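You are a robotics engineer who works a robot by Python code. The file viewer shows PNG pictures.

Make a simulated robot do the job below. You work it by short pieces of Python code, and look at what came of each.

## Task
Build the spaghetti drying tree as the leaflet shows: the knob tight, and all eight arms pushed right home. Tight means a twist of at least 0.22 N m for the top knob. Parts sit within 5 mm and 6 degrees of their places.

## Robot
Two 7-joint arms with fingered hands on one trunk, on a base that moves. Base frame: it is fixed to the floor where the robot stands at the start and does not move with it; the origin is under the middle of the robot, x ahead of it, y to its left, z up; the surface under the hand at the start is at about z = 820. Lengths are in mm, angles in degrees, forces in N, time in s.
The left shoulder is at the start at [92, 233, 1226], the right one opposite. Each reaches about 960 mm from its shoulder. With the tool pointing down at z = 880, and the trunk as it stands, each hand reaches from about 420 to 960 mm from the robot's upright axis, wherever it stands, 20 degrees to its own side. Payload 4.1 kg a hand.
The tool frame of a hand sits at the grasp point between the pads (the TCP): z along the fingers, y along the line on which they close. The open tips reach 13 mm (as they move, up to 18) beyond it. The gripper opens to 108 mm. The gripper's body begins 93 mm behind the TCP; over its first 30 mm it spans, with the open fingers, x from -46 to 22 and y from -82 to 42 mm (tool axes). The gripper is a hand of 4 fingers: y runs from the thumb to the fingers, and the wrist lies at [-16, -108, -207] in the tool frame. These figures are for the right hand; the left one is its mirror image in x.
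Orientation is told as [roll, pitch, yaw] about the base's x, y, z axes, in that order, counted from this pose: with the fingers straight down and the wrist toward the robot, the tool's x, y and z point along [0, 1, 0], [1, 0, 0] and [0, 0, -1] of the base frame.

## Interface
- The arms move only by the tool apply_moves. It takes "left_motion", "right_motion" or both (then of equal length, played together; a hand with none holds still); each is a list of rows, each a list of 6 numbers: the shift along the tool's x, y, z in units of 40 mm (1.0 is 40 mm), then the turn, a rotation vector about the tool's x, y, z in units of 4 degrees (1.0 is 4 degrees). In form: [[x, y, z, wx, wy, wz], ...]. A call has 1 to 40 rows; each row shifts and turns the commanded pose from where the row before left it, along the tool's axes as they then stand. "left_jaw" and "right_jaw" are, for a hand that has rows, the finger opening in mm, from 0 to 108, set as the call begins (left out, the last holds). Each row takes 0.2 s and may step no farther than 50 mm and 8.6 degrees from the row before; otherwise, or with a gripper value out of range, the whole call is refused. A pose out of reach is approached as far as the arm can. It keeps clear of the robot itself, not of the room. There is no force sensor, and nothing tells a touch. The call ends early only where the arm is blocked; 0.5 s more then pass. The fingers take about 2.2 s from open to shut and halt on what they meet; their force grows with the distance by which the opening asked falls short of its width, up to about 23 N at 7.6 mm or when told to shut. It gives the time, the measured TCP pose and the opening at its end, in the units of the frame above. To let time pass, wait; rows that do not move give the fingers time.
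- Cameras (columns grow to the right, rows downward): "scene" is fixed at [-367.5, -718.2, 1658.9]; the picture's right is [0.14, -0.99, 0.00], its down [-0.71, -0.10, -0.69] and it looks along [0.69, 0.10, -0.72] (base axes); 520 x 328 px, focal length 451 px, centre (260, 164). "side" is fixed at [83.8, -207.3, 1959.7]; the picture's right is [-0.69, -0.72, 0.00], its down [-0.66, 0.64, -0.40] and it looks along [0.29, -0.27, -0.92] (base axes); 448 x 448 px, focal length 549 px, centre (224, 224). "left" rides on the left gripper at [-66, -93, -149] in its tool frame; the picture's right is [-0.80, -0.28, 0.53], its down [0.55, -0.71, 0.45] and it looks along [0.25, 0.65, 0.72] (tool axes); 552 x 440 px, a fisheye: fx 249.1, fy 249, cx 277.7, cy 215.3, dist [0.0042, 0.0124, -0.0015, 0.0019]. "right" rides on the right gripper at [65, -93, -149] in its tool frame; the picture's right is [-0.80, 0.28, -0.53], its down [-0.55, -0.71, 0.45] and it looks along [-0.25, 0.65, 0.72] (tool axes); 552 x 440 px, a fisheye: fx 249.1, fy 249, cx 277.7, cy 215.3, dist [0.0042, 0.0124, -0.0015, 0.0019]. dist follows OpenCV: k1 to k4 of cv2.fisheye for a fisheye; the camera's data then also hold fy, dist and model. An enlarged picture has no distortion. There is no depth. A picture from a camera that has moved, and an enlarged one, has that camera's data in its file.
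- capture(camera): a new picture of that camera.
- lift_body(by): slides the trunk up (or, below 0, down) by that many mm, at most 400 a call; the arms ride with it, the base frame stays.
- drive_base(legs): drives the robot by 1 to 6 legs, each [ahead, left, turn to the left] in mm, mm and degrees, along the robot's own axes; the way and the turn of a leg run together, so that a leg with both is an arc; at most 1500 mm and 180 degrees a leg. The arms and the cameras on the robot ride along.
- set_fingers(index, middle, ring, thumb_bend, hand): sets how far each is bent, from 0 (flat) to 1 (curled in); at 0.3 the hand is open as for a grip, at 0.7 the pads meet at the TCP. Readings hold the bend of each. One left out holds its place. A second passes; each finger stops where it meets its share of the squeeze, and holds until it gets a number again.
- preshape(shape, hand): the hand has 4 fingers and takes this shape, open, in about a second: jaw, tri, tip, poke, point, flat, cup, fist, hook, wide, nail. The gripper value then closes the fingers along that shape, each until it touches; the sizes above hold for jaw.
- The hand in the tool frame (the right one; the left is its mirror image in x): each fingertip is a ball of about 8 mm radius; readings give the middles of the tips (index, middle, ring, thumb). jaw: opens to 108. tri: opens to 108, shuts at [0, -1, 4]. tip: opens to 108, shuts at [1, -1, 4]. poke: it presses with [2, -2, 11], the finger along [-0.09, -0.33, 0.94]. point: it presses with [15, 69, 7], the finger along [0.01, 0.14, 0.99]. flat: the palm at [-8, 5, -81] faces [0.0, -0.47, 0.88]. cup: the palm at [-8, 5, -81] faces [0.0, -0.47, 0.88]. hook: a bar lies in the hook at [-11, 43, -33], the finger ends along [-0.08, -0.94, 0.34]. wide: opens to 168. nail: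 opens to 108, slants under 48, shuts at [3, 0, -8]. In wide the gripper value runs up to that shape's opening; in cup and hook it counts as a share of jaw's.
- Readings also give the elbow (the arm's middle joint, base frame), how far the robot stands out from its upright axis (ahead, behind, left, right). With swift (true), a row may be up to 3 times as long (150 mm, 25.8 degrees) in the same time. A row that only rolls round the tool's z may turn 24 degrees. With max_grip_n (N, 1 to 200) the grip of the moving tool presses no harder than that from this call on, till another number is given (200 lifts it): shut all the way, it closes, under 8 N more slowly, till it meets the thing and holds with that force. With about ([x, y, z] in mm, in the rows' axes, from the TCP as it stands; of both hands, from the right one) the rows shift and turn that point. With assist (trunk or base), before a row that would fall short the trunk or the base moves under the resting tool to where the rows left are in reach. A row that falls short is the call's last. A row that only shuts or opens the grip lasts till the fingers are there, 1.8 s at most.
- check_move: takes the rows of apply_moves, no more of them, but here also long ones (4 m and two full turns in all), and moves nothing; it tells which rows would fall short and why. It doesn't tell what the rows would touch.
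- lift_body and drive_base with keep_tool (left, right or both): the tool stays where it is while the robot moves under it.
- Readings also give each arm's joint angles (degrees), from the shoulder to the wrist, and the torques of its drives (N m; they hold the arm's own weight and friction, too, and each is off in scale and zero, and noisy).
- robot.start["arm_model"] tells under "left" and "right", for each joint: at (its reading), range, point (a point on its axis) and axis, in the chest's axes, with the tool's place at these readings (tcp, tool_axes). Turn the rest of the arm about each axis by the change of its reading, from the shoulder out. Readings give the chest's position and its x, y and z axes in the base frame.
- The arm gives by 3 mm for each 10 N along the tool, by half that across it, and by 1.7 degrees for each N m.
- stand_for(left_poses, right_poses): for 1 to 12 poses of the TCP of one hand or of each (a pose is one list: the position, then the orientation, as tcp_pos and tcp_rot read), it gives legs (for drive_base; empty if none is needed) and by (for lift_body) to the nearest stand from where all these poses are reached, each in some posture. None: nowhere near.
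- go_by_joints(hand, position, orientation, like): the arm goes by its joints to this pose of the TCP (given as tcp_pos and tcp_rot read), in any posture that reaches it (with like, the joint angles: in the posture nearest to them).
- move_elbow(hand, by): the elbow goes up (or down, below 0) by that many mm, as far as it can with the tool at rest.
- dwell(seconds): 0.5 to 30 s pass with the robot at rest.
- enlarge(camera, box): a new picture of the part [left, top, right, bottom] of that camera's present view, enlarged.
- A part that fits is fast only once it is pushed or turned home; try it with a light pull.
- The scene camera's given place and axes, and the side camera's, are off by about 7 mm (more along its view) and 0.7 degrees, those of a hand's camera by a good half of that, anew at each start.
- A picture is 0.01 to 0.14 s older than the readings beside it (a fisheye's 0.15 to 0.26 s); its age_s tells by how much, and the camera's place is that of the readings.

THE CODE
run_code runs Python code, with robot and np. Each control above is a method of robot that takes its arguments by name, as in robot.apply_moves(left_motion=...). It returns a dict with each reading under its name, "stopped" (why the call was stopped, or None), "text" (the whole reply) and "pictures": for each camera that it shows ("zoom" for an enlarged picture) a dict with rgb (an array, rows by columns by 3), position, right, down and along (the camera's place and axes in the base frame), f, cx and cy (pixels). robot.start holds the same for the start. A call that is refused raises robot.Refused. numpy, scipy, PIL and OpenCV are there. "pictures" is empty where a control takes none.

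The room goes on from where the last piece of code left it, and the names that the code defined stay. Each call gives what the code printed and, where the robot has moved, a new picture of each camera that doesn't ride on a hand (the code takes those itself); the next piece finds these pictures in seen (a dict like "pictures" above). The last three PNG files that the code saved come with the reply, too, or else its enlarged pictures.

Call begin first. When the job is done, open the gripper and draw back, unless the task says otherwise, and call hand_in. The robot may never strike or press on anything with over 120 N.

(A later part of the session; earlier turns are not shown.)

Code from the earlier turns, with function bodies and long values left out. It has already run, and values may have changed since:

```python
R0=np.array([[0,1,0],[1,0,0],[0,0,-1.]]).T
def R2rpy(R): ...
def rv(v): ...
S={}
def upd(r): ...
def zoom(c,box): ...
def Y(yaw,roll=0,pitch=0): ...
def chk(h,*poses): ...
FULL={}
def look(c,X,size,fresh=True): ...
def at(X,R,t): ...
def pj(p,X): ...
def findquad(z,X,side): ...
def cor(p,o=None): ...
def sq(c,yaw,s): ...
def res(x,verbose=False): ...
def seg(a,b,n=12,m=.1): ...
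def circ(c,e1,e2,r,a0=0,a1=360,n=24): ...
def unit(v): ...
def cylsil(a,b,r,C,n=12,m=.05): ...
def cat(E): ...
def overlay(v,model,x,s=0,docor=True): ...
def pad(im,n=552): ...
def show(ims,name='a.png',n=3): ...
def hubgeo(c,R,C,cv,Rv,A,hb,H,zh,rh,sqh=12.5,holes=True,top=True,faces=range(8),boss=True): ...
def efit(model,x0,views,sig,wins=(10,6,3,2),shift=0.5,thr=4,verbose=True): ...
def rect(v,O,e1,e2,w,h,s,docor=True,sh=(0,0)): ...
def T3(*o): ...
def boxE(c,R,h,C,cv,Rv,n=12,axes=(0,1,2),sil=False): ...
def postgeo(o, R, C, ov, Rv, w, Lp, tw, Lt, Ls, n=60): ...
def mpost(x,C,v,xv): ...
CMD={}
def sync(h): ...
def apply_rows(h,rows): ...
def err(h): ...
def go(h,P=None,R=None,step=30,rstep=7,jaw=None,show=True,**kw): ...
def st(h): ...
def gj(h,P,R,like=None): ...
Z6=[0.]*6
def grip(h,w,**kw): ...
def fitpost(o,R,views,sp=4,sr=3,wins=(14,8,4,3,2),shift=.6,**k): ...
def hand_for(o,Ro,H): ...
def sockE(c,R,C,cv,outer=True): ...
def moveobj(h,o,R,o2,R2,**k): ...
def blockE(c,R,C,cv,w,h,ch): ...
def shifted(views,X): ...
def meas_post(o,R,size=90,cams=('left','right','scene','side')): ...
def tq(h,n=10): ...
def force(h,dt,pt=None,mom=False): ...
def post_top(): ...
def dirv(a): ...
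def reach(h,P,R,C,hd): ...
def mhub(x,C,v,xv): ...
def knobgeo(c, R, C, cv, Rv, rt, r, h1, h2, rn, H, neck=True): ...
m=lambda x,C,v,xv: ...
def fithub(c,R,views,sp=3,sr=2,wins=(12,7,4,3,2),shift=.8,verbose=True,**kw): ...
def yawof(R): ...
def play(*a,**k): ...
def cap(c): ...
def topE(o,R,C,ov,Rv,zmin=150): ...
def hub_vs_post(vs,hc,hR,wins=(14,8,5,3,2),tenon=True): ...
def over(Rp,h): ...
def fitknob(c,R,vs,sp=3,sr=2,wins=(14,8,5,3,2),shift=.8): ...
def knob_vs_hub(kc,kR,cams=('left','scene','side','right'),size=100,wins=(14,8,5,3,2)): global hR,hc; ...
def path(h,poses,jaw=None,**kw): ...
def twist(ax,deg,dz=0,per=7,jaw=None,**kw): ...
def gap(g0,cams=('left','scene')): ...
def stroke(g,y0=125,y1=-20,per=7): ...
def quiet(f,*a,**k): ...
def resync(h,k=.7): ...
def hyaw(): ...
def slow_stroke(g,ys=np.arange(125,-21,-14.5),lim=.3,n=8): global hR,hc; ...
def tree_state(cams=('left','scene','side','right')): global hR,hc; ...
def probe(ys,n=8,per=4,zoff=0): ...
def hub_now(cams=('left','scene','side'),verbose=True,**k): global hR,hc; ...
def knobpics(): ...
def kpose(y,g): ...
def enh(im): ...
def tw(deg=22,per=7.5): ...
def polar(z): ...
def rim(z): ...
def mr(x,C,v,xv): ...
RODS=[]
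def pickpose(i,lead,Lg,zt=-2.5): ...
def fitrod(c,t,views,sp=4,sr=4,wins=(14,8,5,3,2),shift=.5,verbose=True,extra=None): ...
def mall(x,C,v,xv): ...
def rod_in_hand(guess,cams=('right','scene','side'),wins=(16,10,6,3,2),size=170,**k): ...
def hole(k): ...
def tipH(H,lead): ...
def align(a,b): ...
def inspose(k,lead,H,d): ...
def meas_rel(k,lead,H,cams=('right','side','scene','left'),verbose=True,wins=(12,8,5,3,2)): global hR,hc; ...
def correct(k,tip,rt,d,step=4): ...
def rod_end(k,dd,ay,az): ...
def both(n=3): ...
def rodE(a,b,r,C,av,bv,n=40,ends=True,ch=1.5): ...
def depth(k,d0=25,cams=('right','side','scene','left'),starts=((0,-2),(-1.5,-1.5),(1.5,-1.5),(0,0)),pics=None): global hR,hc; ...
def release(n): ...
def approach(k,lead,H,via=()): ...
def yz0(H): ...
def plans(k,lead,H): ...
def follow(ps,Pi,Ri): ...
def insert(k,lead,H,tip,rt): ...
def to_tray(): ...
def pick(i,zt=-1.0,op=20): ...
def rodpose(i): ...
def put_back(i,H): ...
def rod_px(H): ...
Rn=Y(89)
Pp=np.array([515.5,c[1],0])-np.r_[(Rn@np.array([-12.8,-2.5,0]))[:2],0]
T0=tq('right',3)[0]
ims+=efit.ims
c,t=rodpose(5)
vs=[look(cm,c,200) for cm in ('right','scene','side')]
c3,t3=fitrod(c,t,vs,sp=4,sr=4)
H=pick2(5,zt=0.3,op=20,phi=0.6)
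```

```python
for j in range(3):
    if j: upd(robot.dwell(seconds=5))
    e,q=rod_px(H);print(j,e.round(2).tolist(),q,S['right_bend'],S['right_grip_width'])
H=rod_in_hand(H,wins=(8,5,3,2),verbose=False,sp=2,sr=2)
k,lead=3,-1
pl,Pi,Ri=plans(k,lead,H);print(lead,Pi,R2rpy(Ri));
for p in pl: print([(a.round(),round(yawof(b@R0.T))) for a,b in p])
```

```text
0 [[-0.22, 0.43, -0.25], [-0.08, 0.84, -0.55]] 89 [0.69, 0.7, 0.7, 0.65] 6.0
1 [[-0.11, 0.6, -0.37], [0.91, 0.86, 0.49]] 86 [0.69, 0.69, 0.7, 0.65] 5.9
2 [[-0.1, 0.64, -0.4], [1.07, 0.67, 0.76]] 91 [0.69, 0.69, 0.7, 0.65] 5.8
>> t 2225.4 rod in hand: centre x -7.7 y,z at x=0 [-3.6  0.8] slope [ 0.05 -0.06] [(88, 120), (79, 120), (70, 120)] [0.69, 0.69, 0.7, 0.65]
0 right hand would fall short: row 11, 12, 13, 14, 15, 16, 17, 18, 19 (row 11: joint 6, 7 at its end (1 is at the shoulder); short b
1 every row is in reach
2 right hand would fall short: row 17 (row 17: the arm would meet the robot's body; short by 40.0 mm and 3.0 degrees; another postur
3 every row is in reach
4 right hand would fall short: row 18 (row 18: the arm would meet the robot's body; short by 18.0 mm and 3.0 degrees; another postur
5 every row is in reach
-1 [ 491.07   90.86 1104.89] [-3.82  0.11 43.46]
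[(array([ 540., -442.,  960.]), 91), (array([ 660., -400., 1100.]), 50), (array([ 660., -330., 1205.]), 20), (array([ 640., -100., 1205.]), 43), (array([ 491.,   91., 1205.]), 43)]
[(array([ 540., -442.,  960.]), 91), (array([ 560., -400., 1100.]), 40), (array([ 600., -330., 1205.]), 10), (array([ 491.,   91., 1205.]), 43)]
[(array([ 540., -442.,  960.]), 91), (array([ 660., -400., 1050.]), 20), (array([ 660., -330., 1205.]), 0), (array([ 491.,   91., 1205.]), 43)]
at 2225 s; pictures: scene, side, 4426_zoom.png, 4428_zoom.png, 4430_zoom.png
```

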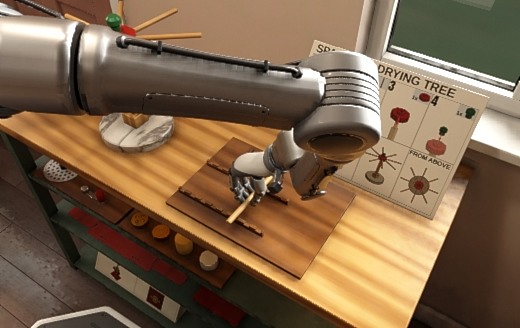

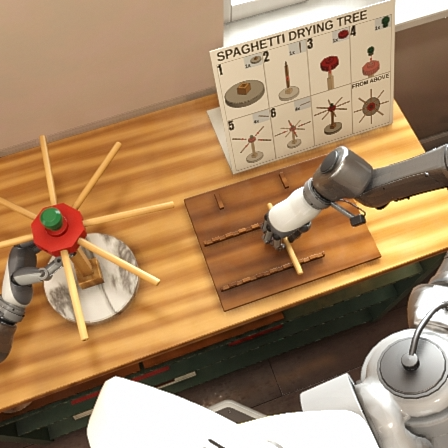

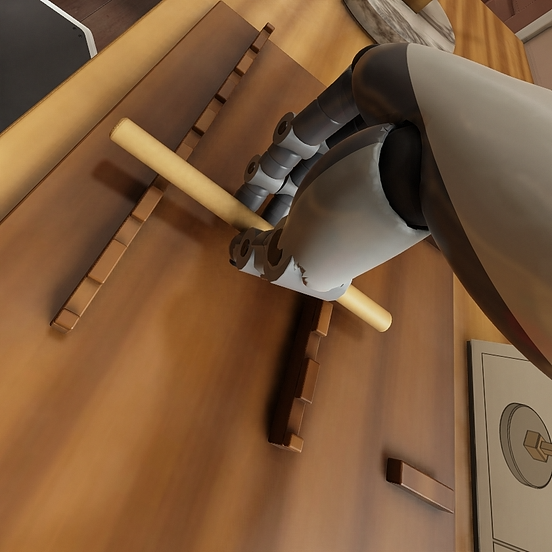

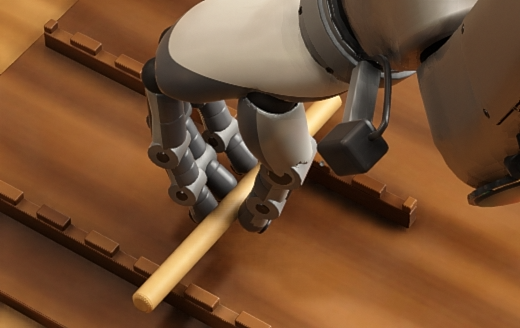

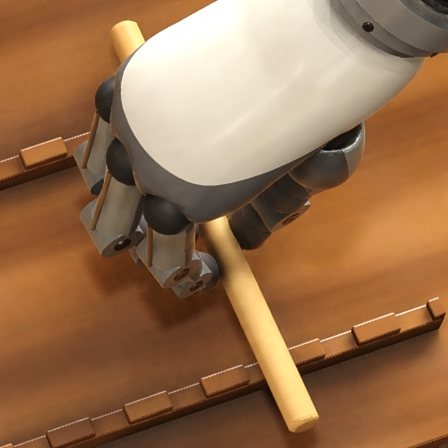

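```python
RODS[5][0]=516
put_back(5,H)
c,t=rodpose(5)
vs=[look(cm,c,200) for cm in ('right','scene','side')]
c3,t3=fitrod(c,t,vs,sp=3,sr=3);print(c3,t3,np.degrees(np.arctan2(t3[1],t3[0])))
if abs(c3[1]-c[1])<1.5 and abs(t3[2])<.02 and abs(c3[2]-849.3)<1.5:
    RODS[5][0]=c3[0]+0.3
    H=pick2(5,zt=0.3,op=20,phi=1.3);show(efit.ims)
else: show(efit.ims)
```

```text
fit [ 0.3   0.31 -0.47  0.21  0.08] sd [0.33 0.28 0.44 0.06 0.12] inl [(90, 120), (89, 120), (80, 120)] sh [[0.3, -0.4], [0.2, 0.2], [0.2, -0.0]]
[ 516.3  -445.07  849.87] [ 1.   -0.03  0.  ] -1.6438431581564328
>> rod 5 shift [ 0.6 -0.  -0.8] [(86, 120), (78, 120), (85, 120)] thumb [-0.9, -18.4, 3.7]
>> at pick [-0.9  0.3  0.4 -0.  -0.   0.2] [ 0.1  0.4 -0.4]
>> t 2247.9 rod in hand: centre x -9.6 y,z at x=0 [-5.4  1.3] slope [0.08 0.03] [(88, 120), (72, 120), (68, 120)] [0.69, 0.69, 0.7, 0.65]
0 [[-0.29, 0.13, -0.05], [-0.25, 0.18, -0.38]] 88 [0.69, 0.69, 0.7, 0.65] 5.8
1 [[-0.21, 0.22, -0.12], [-0.5, -0.03, -0.54]] 90 [0.69, 0.69, 0.7, 0.65] 6.2
2 [[-0.17, 0.41, -0.25], [-0.07, -0.05, -0.05]] 90 [0.69, 0.69, 0.7, 0.65] 6.0
>> t 2255.9 rod in hand: centre x -9.5 y,z at x=0 [-5.4  1.3] slope [0.08 0.03] [(90, 120), (73, 120), (68, 120)] [0.69, 0.69, 0.7, 0.65]
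at 2256 s; pictures: scene, side, a.png
```

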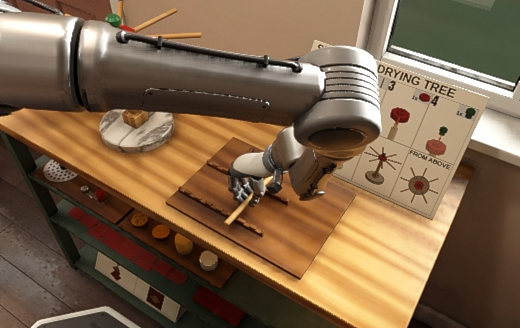

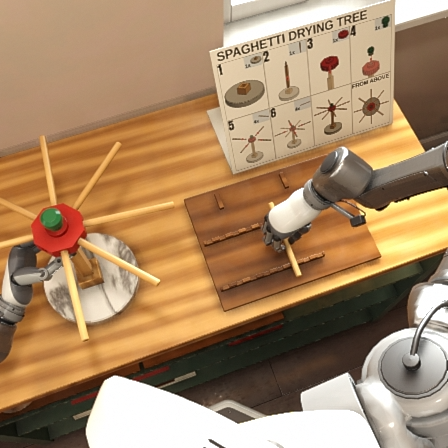

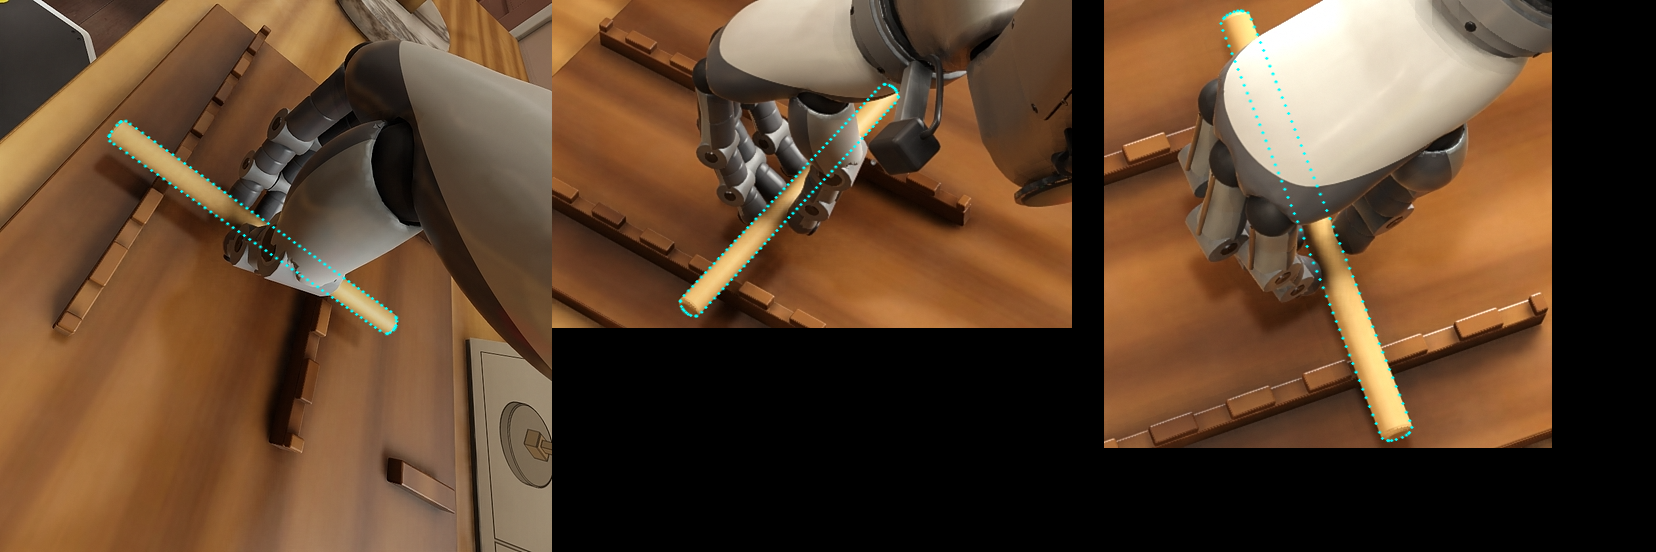

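```python
k,lead=3,-1
pl,Pi,Ri=plans(k,lead,H)
ps=[p for p in pl if np.allclose(p[1][0],[560,-400,1100])][0]
for p,r in ps:
    rr=go('right',p,r,step=25,rstep=5)
    if rr.get('stopped') or np.linalg.norm(err('right')[:3])>6: raise RuntimeError('short')
resync('right');go('right',Pi+[0,0,30],Ri,step=20)
X=np.array([500,120,1095.])
vs=[look(cm,X,220) for cm in ('right','scene','side')]+[cap('left'),cap('right')]
show(vs);print(vs[3]['position'])
```

```text
0 every row is in reach
1 every row is in reach
2 every row is in reach
3 every row is in reach
4 right hand would fall short: row 19 (row 19: the arm would meet the robot's body; short by 29.0 mm and 4.0 degrees; another postur
5 every row is in reach
right P [ 537.8 -439.8  959.4] rpy [ 1.3 -0.  91. ] err [-2.17  2.31 -0.6   0.   -0.   -0.15] w 6.0 q [  71.   71. -122.   93.  -17.   32.   61.] elb [ 358. -671. 1410.]
right P [ 558.2 -398.6 1100.6] rpy [-0.2  0.  40.5] err [-1.76  1.39  0.6  -0.15 -0.13  0.5 ] w 5.0 q [ 102.   80. -144.  124.   -7.  -11.  100.] elb [ 323. -671. 1537.]
right P [ 597.7 -327.8 1202.7] rpy [-0.2  0.3 10.3] err [-2.35  2.16 -2.3  -0.25  0.26  0.3 ] w 5.1 q [ 111.   73. -129.  138.   37.  -47.  102.] elb [ 358. -623. 1584.]
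right P [ 487.    95.8 1204.1] rpy [ 0.9  0.  45.9] err [-4.15  2.22 -0.9  -0.12 -0.1   0.28] w 7.2 q [ 118.   18. -106.  120.   49.  -45.  106.] elb [ 471. -286. 1592.]
right P [ 490.1   94.6 1134.5] rpy [ 0.9  0.1 45.9] err [-1.05  1.02 -0.96 -0.19 -0.03  0.28] w 8.1 q [ 109.   14. -110.  116.   39.  -48.  108.] elb [ 492. -279. 1525.]
[ 505.46  138.8  1061.3 ]
at 2269 s; pictures: scene, side, a.png
```

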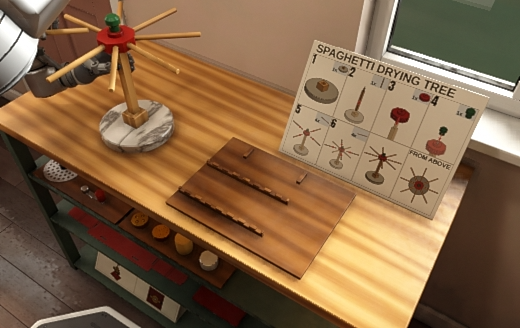

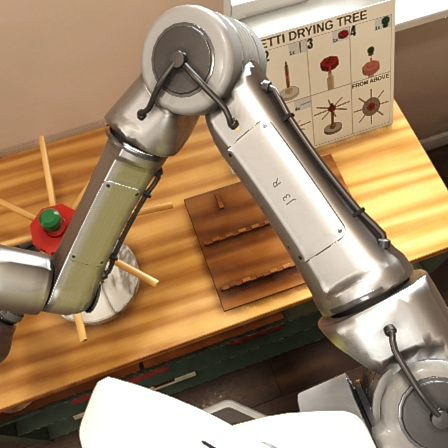

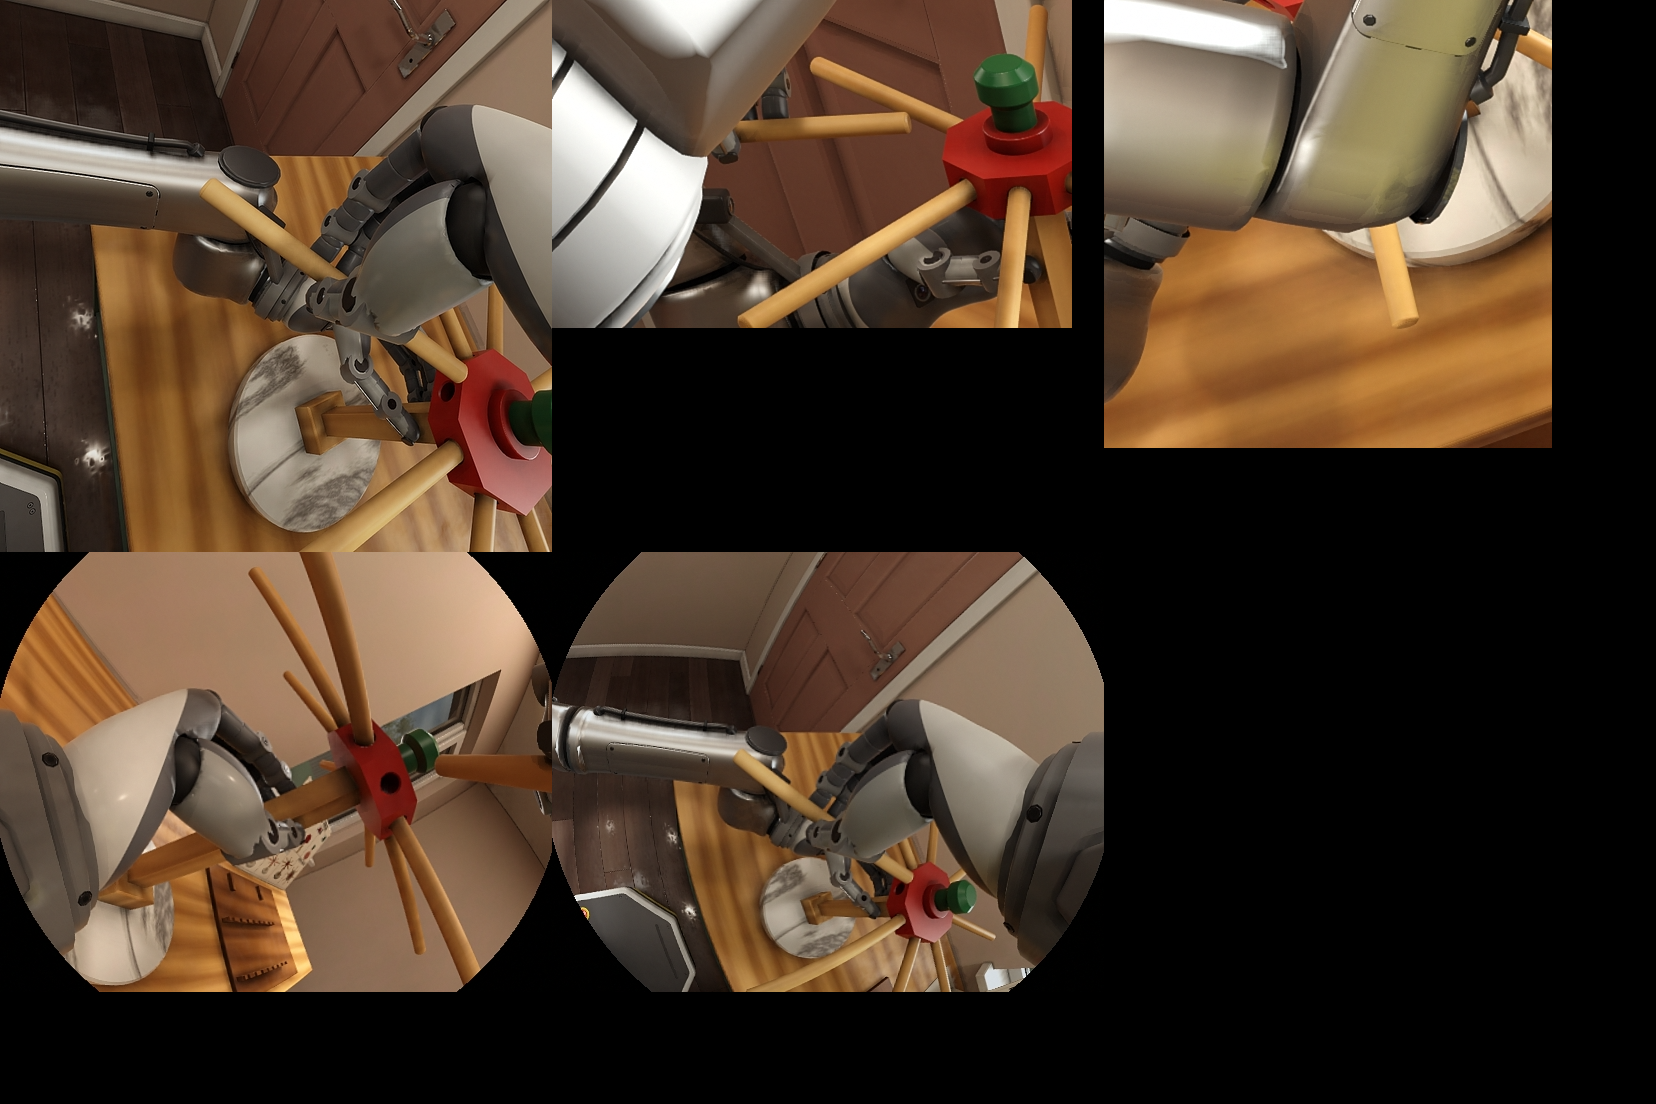

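```python
resync('right',.5);T0=tq('right',2)[0]
for h in (15,7,0):
    go('right',Pi+[0,0,h],Ri,step=6,show=False);F=force('right',tq('right',2)[0]-T0)[:3];print(h,F.round(1))
    if np.linalg.norm(F)>4: raise RuntimeError('contact')
tip,rt,H,rel,ang=meas_rel(k,lead,H,cams=('right','scene','left')); show(meas_rel.ims)
```

```text
15 [ 0.5  0.3 -0.4]
7 [ 0.7  0.6 -0.5]
0 [ 0.9  0.6 -0.8]
Traceback (most recent call last):
  File "code140", line 5, in <module>
    tip,rt,H,rel,ang=meas_rel(k,lead,H,cams=('right','scene','left')); show(meas_rel.ims)
                     ~~~~~~~~^^^^^^^^^^^^^^^^^^^^^^^^^^^^^^^^^^^^^^^^
  File "code82", line 6, in meas_rel
    vs=[look(cm,hc-[0,0,10]+n*25,125) for cm in cams];tails=[look(cm,rc0+n*35,150,False) for cm in cams]
                                                             ~~~~^^^^^^^^^^^^^^^^^^^^^^^
  File "code9", line 8, in look
    return zoom(c,[u-w,v-h,u+w,v+h])
  File "code7", line 16, in zoom
    r=upd(robot.enlarge(camera=c,box=[float(b) for b in box])); return _tag(r['pictures']['zoom'],c)
          ~~~~~~~~~~~~~^^^^^^^^^^^^^^^^^^^^^^^^^^^^^^^^^^^^^^
Refused: -187.41483300685752 is not a number from 0 to 552
at 2276 s; pictures: scene, side, 4536_zoom.png, 4537_zoom.png, 4538_zoom.png
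```

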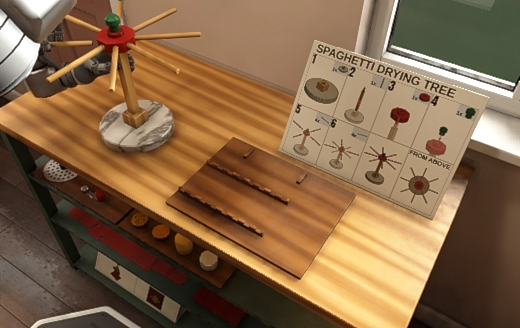

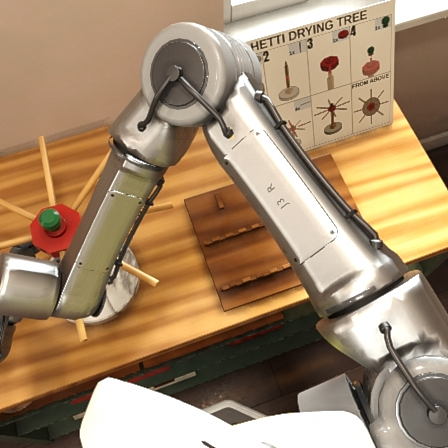

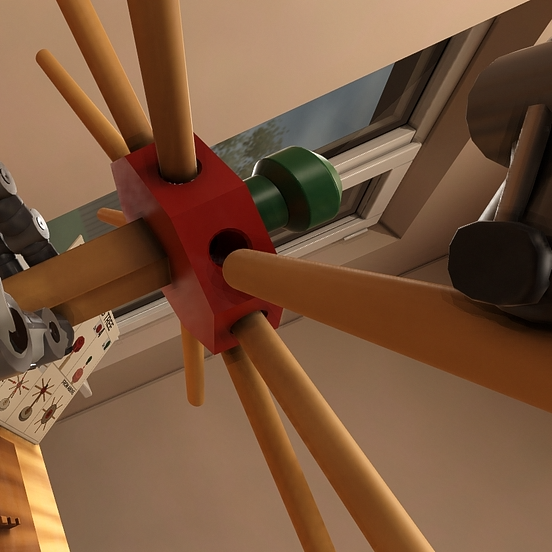

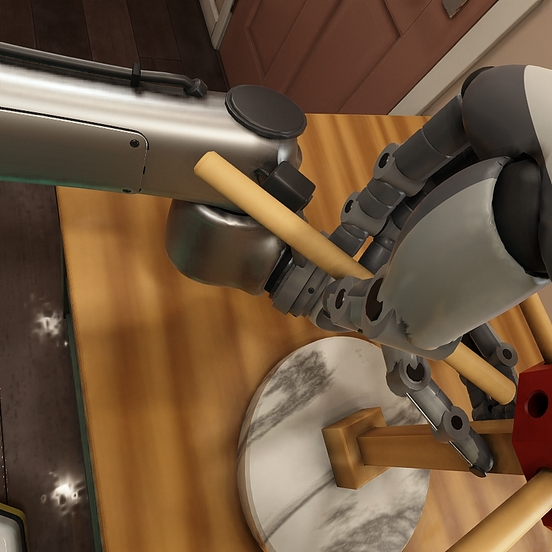

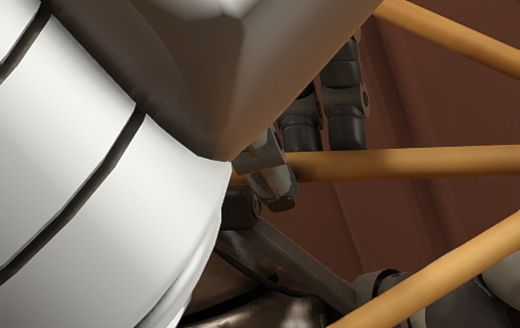

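```python
look0=look
def look(c,X,size,fresh=True):
    if fresh or c not in FULL: FULL[c]=cap(c)
    p=FULL[c]
    if np.linalg.norm(np.array(X)-p['position'])<125 or (np.array(X)-p['position'])@p['along']<20:
        return look0(c,hole(k)[0]+hole(k)[1]*15,70,False)
    return look0(c,X,size,False)
tip,rt,H,rel,ang=meas_rel(k,lead,H,cams=('right','scene','left')); show(meas_rel.ims)
```

```text
>> hub [ 588.6  -28.6 1118.5] [-0.2 -0.4 -4.5] [113, 137, 85] | tip out,side,up [14.41  1.78 -4.67] ang [-0.74  2.17] sd [0.19 0.21 0.24 0.13 0.16] [30, 88, 44, 56, 29, 28] inhand -9.4 [-3.8  0.7]
at 2277 s; pictures: scene, side, a.png
```

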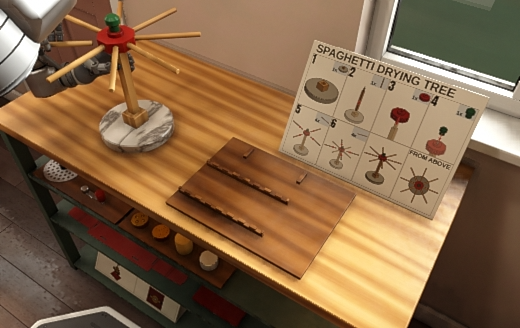

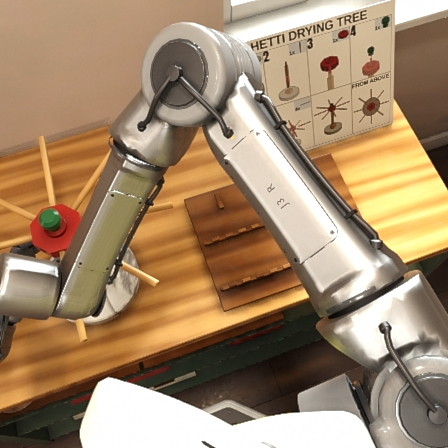

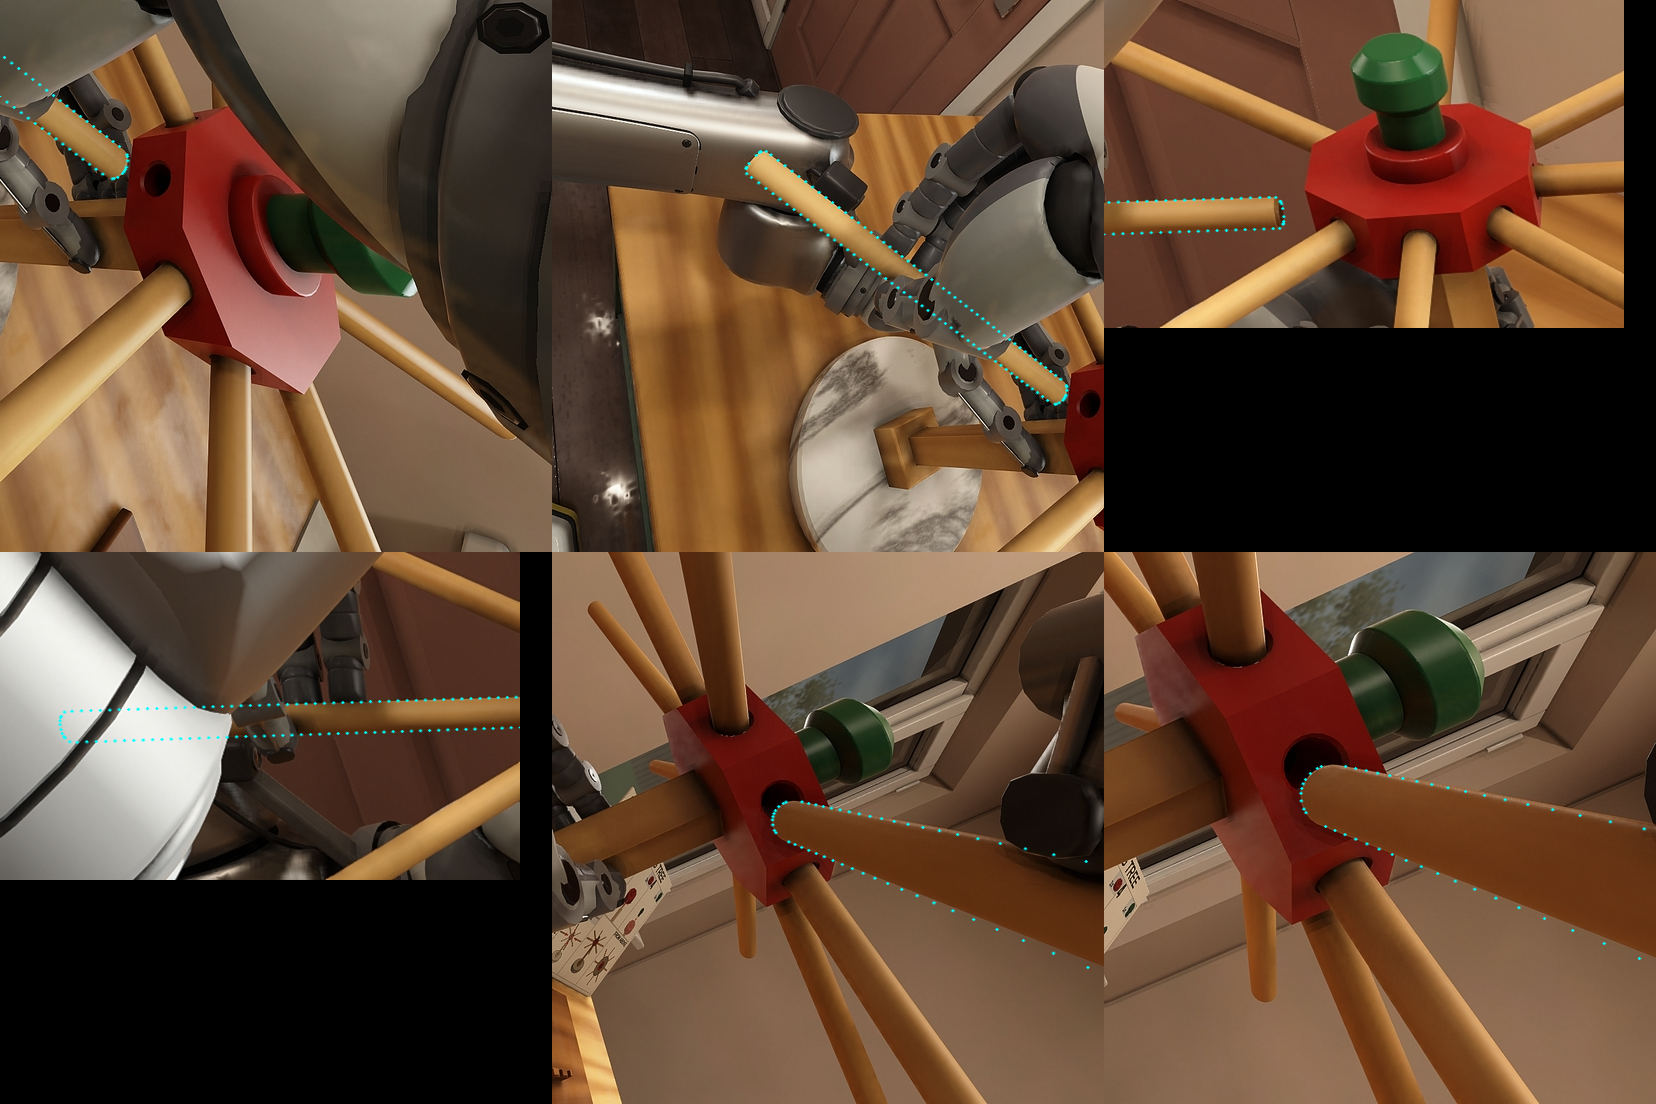

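```python
H,P0,n,d=insert(k,lead,H,tip,rt,cams=('right','scene','left')); release(n); depth(k,cams=('right','scene')); show(depth.ims[:6])
```

```text
>> hub [ 590.   -27.  1118.6] [-0.2 -0.1 -4.4] [123, 120, 89] | tip out,side,up [ 7.28 -0.49 -0.77] ang [0.37 0.59] sd [0.22 0.19 0.21 0.12 0.13] [34, 81, 49, 56, 47, 43] inhand -8.6 [-2.4  0.6]
>> travel, push, side [(1.0, -0.3, 0.3), (4.0, -0.3, 1.2), (8.0, -0.4, 1.2), (14.0, -0.1, 0.3), (20.0, -0.3, 0.1), (24.0, -0.3, 0.6), (26.0, 1.2, 0.5), (28.0, 3.0, 1.2)]
>> arm 3 depth 24.52 +- 0.37 ang [-0.01 -1.62] hub [ 589.2  -28.3 1118.8] -3.8 [97, 140] [70, 28, 62, 35]
at 2302 s; pictures: scene, side, a.png
```

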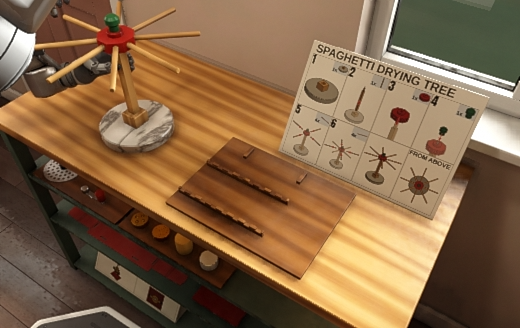

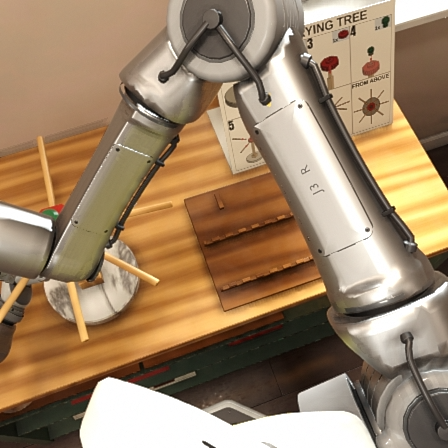

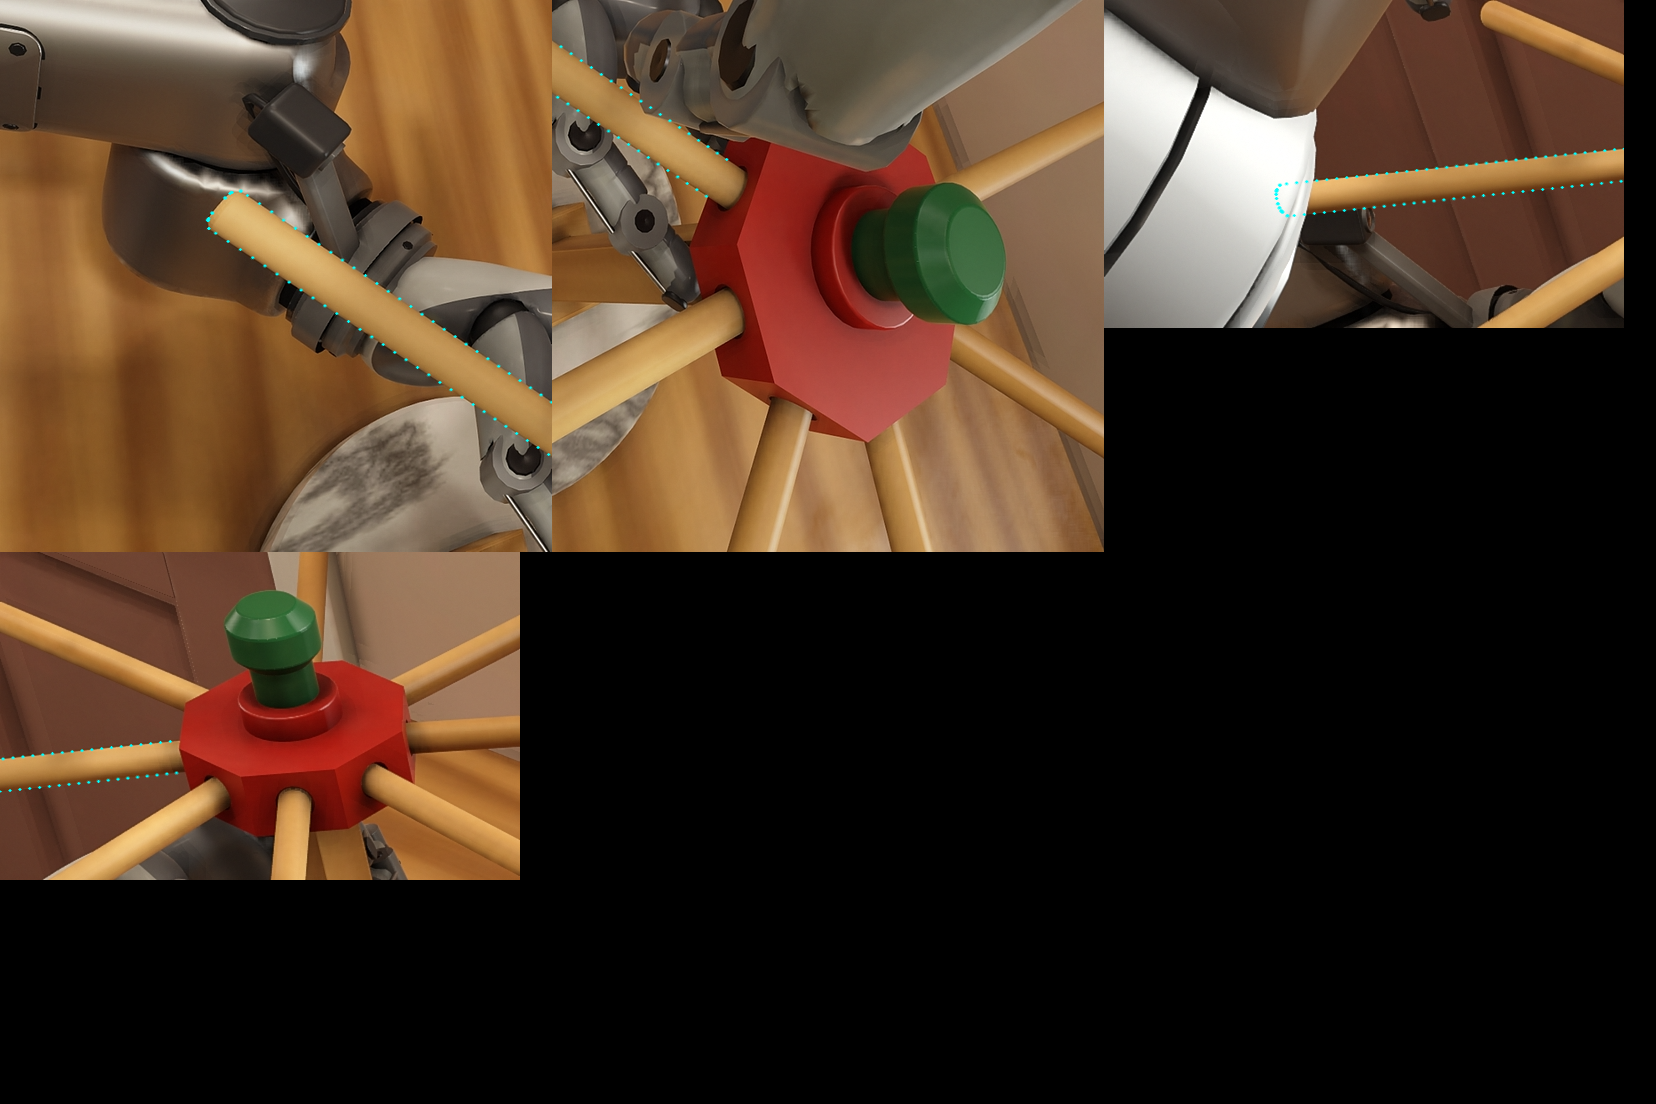

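```python
look=look0
P,R=CMD['right']
ps=[(np.r_[P[:2],1215],R),(np.array([560,-100,1230.]),Y(45)),(np.array([560,-420,1230.]),Y(45))]
print(chk('right',*ps))
for p,r in ps:
    rr=go('right',p,r,step=25,rstep=5)
    if rr.get('stopped') or np.linalg.norm(err('right')[:3])>7: raise RuntimeError('short')
a=zoom('side',[205,0,400,180]);b=zoom('scene',[275,35,495,225]);show([a,b,cap('right')])
```

```text
every row is in reach
right fingertips at the last pose, as now bent (base frame): [[371.0, -586.0, 1228.0], [379.0, -603.0, 1229.0], [386.0, -619.0, 1233.0], [332.0, -612.0, 1229.0]]
right P [ 517.2   64.  1213.5] rpy [-1.3  0.4 46.1] err [ 0.5  -0.76 -1.5   0.16  0.38  0.12] w 30.5 q [ 120.   23. -110.  120.   50.  -42.  102.] elb [ 468. -310. 1608.]
right P [ 560.3 -102.8 1229.5] rpy [ 0.   0.2 45. ] err [ 0.29 -2.81 -0.5  -0.14  0.14  0.  ] w 30.5 q [ 117.   47. -119.  132.   43.  -34.   92.] elb [ 441. -477. 1619.]
right P [ 558.5 -420.1 1227.4] rpy [ 0.1  0.2 45. ] err [-1.54 -0.06 -2.6  -0.07  0.21 -0.  ] w 30.5 q [ 119.   93. -132.  136.   82.  -26.   19.] elb [ 240. -694. 1576.]
at 2310 s; pictures: scene, side, a.png
```

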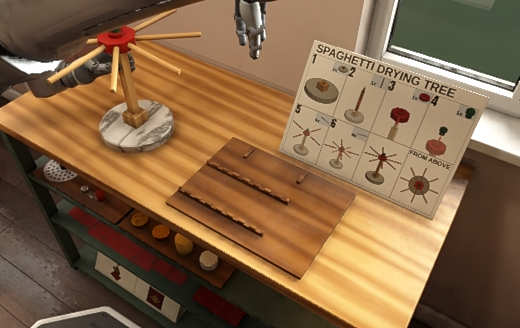

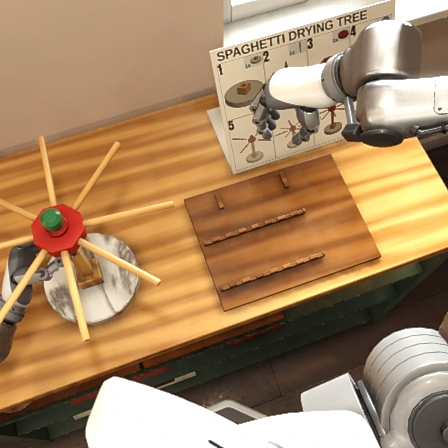

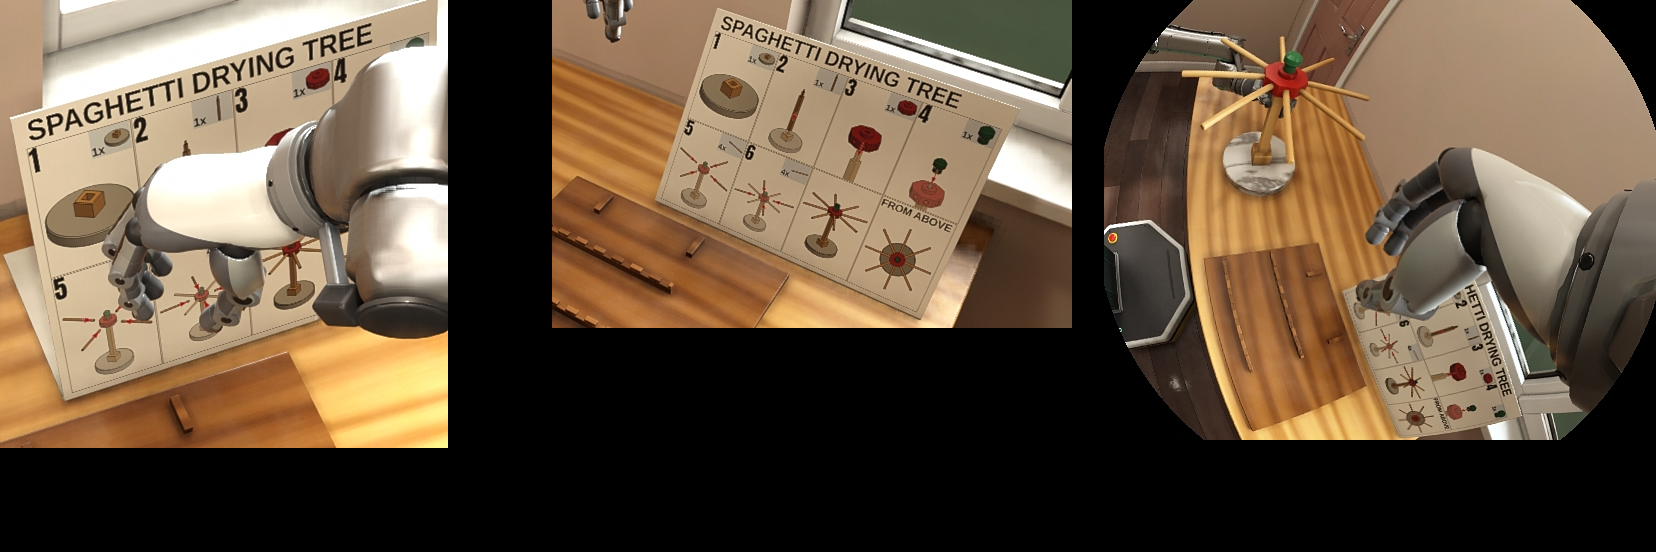

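```python
ps=[(np.array([640,-250,1240.]),Y(10))]
print(chk('right',*ps,(np.array([680,-90,1260.]),Y(10))))
go('right',*ps[0],step=25,rstep=5)
res={};IM=[]
for k in (4,5,6,7,0,3):
    res[k]=depth(k,cams=('right','side','scene'),starts=((0,-2),(1,-1.5),(-1,-1.5)));IM.append(depth.ims[0])
show(IM+[cap('right')])
```

```text
every row is in reach
right fingertips at the last pose, as now bent (base frame): [[618.0, -341.0, 1258.0], [615.0, -360.0, 1258.0], [611.0, -377.0, 1262.0], [571.0, -341.0, 1259.0]]
right P [ 640.4 -252.1 1239.5] rpy [-0.2  0.3  9.8] err [ 0.43 -2.11 -0.5  -0.25  0.26 -0.2 ] w 30.5 q [ 107.   63. -111.  131.   52.  -55.   97.] elb [ 410. -580. 1576.]
>> arm 4 depth 24.32 +- 0.3 ang [ 1.54 -1.85] hub [ 591.9  -30.5 1118.4] -4.1 [129, 127, 135] [7, 23, 62, 19, 88, 30]
>> arm 5 depth 24.54 +- 0.2 ang [-0.47 -1.56] hub [ 591.8  -30.4 1118.1] -4.1 [126, 139, 134] [61, 42, 65, 22, 99, 29]
>> arm 6 depth 21.74 +- 0.25 ang [-2.08 -2.41] hub [ 591.7  -30.2 1117.8] -4.1 [125, 135, 133] [85, 47, 66, 12, 94, 49]
>> arm 7 depth 24.71 +- 0.27 ang [ 1.83 -1.83] hub [ 591.6  -30.  1117.6] -4.1 [127, 140, 135] [63, 21, 72, 24, 86, 38]
>> arm 0 depth 25.24 +- 0.38 ang [-1.   -1.33] hub [ 591.6  -29.9 1117.4] -4.1 [127, 138, 133] [80, 30, 57, 18, 88, 58]
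>> arm 3 depth 25.0 +- 3.0 ang [-0.04 -1.93] hub [ 591.5  -29.8 1117.2] -4.1 [129, 138, 138] [19, 20, 27, 17, 15, 28]
at 2314 s; pictures: scene, side, a.png
```

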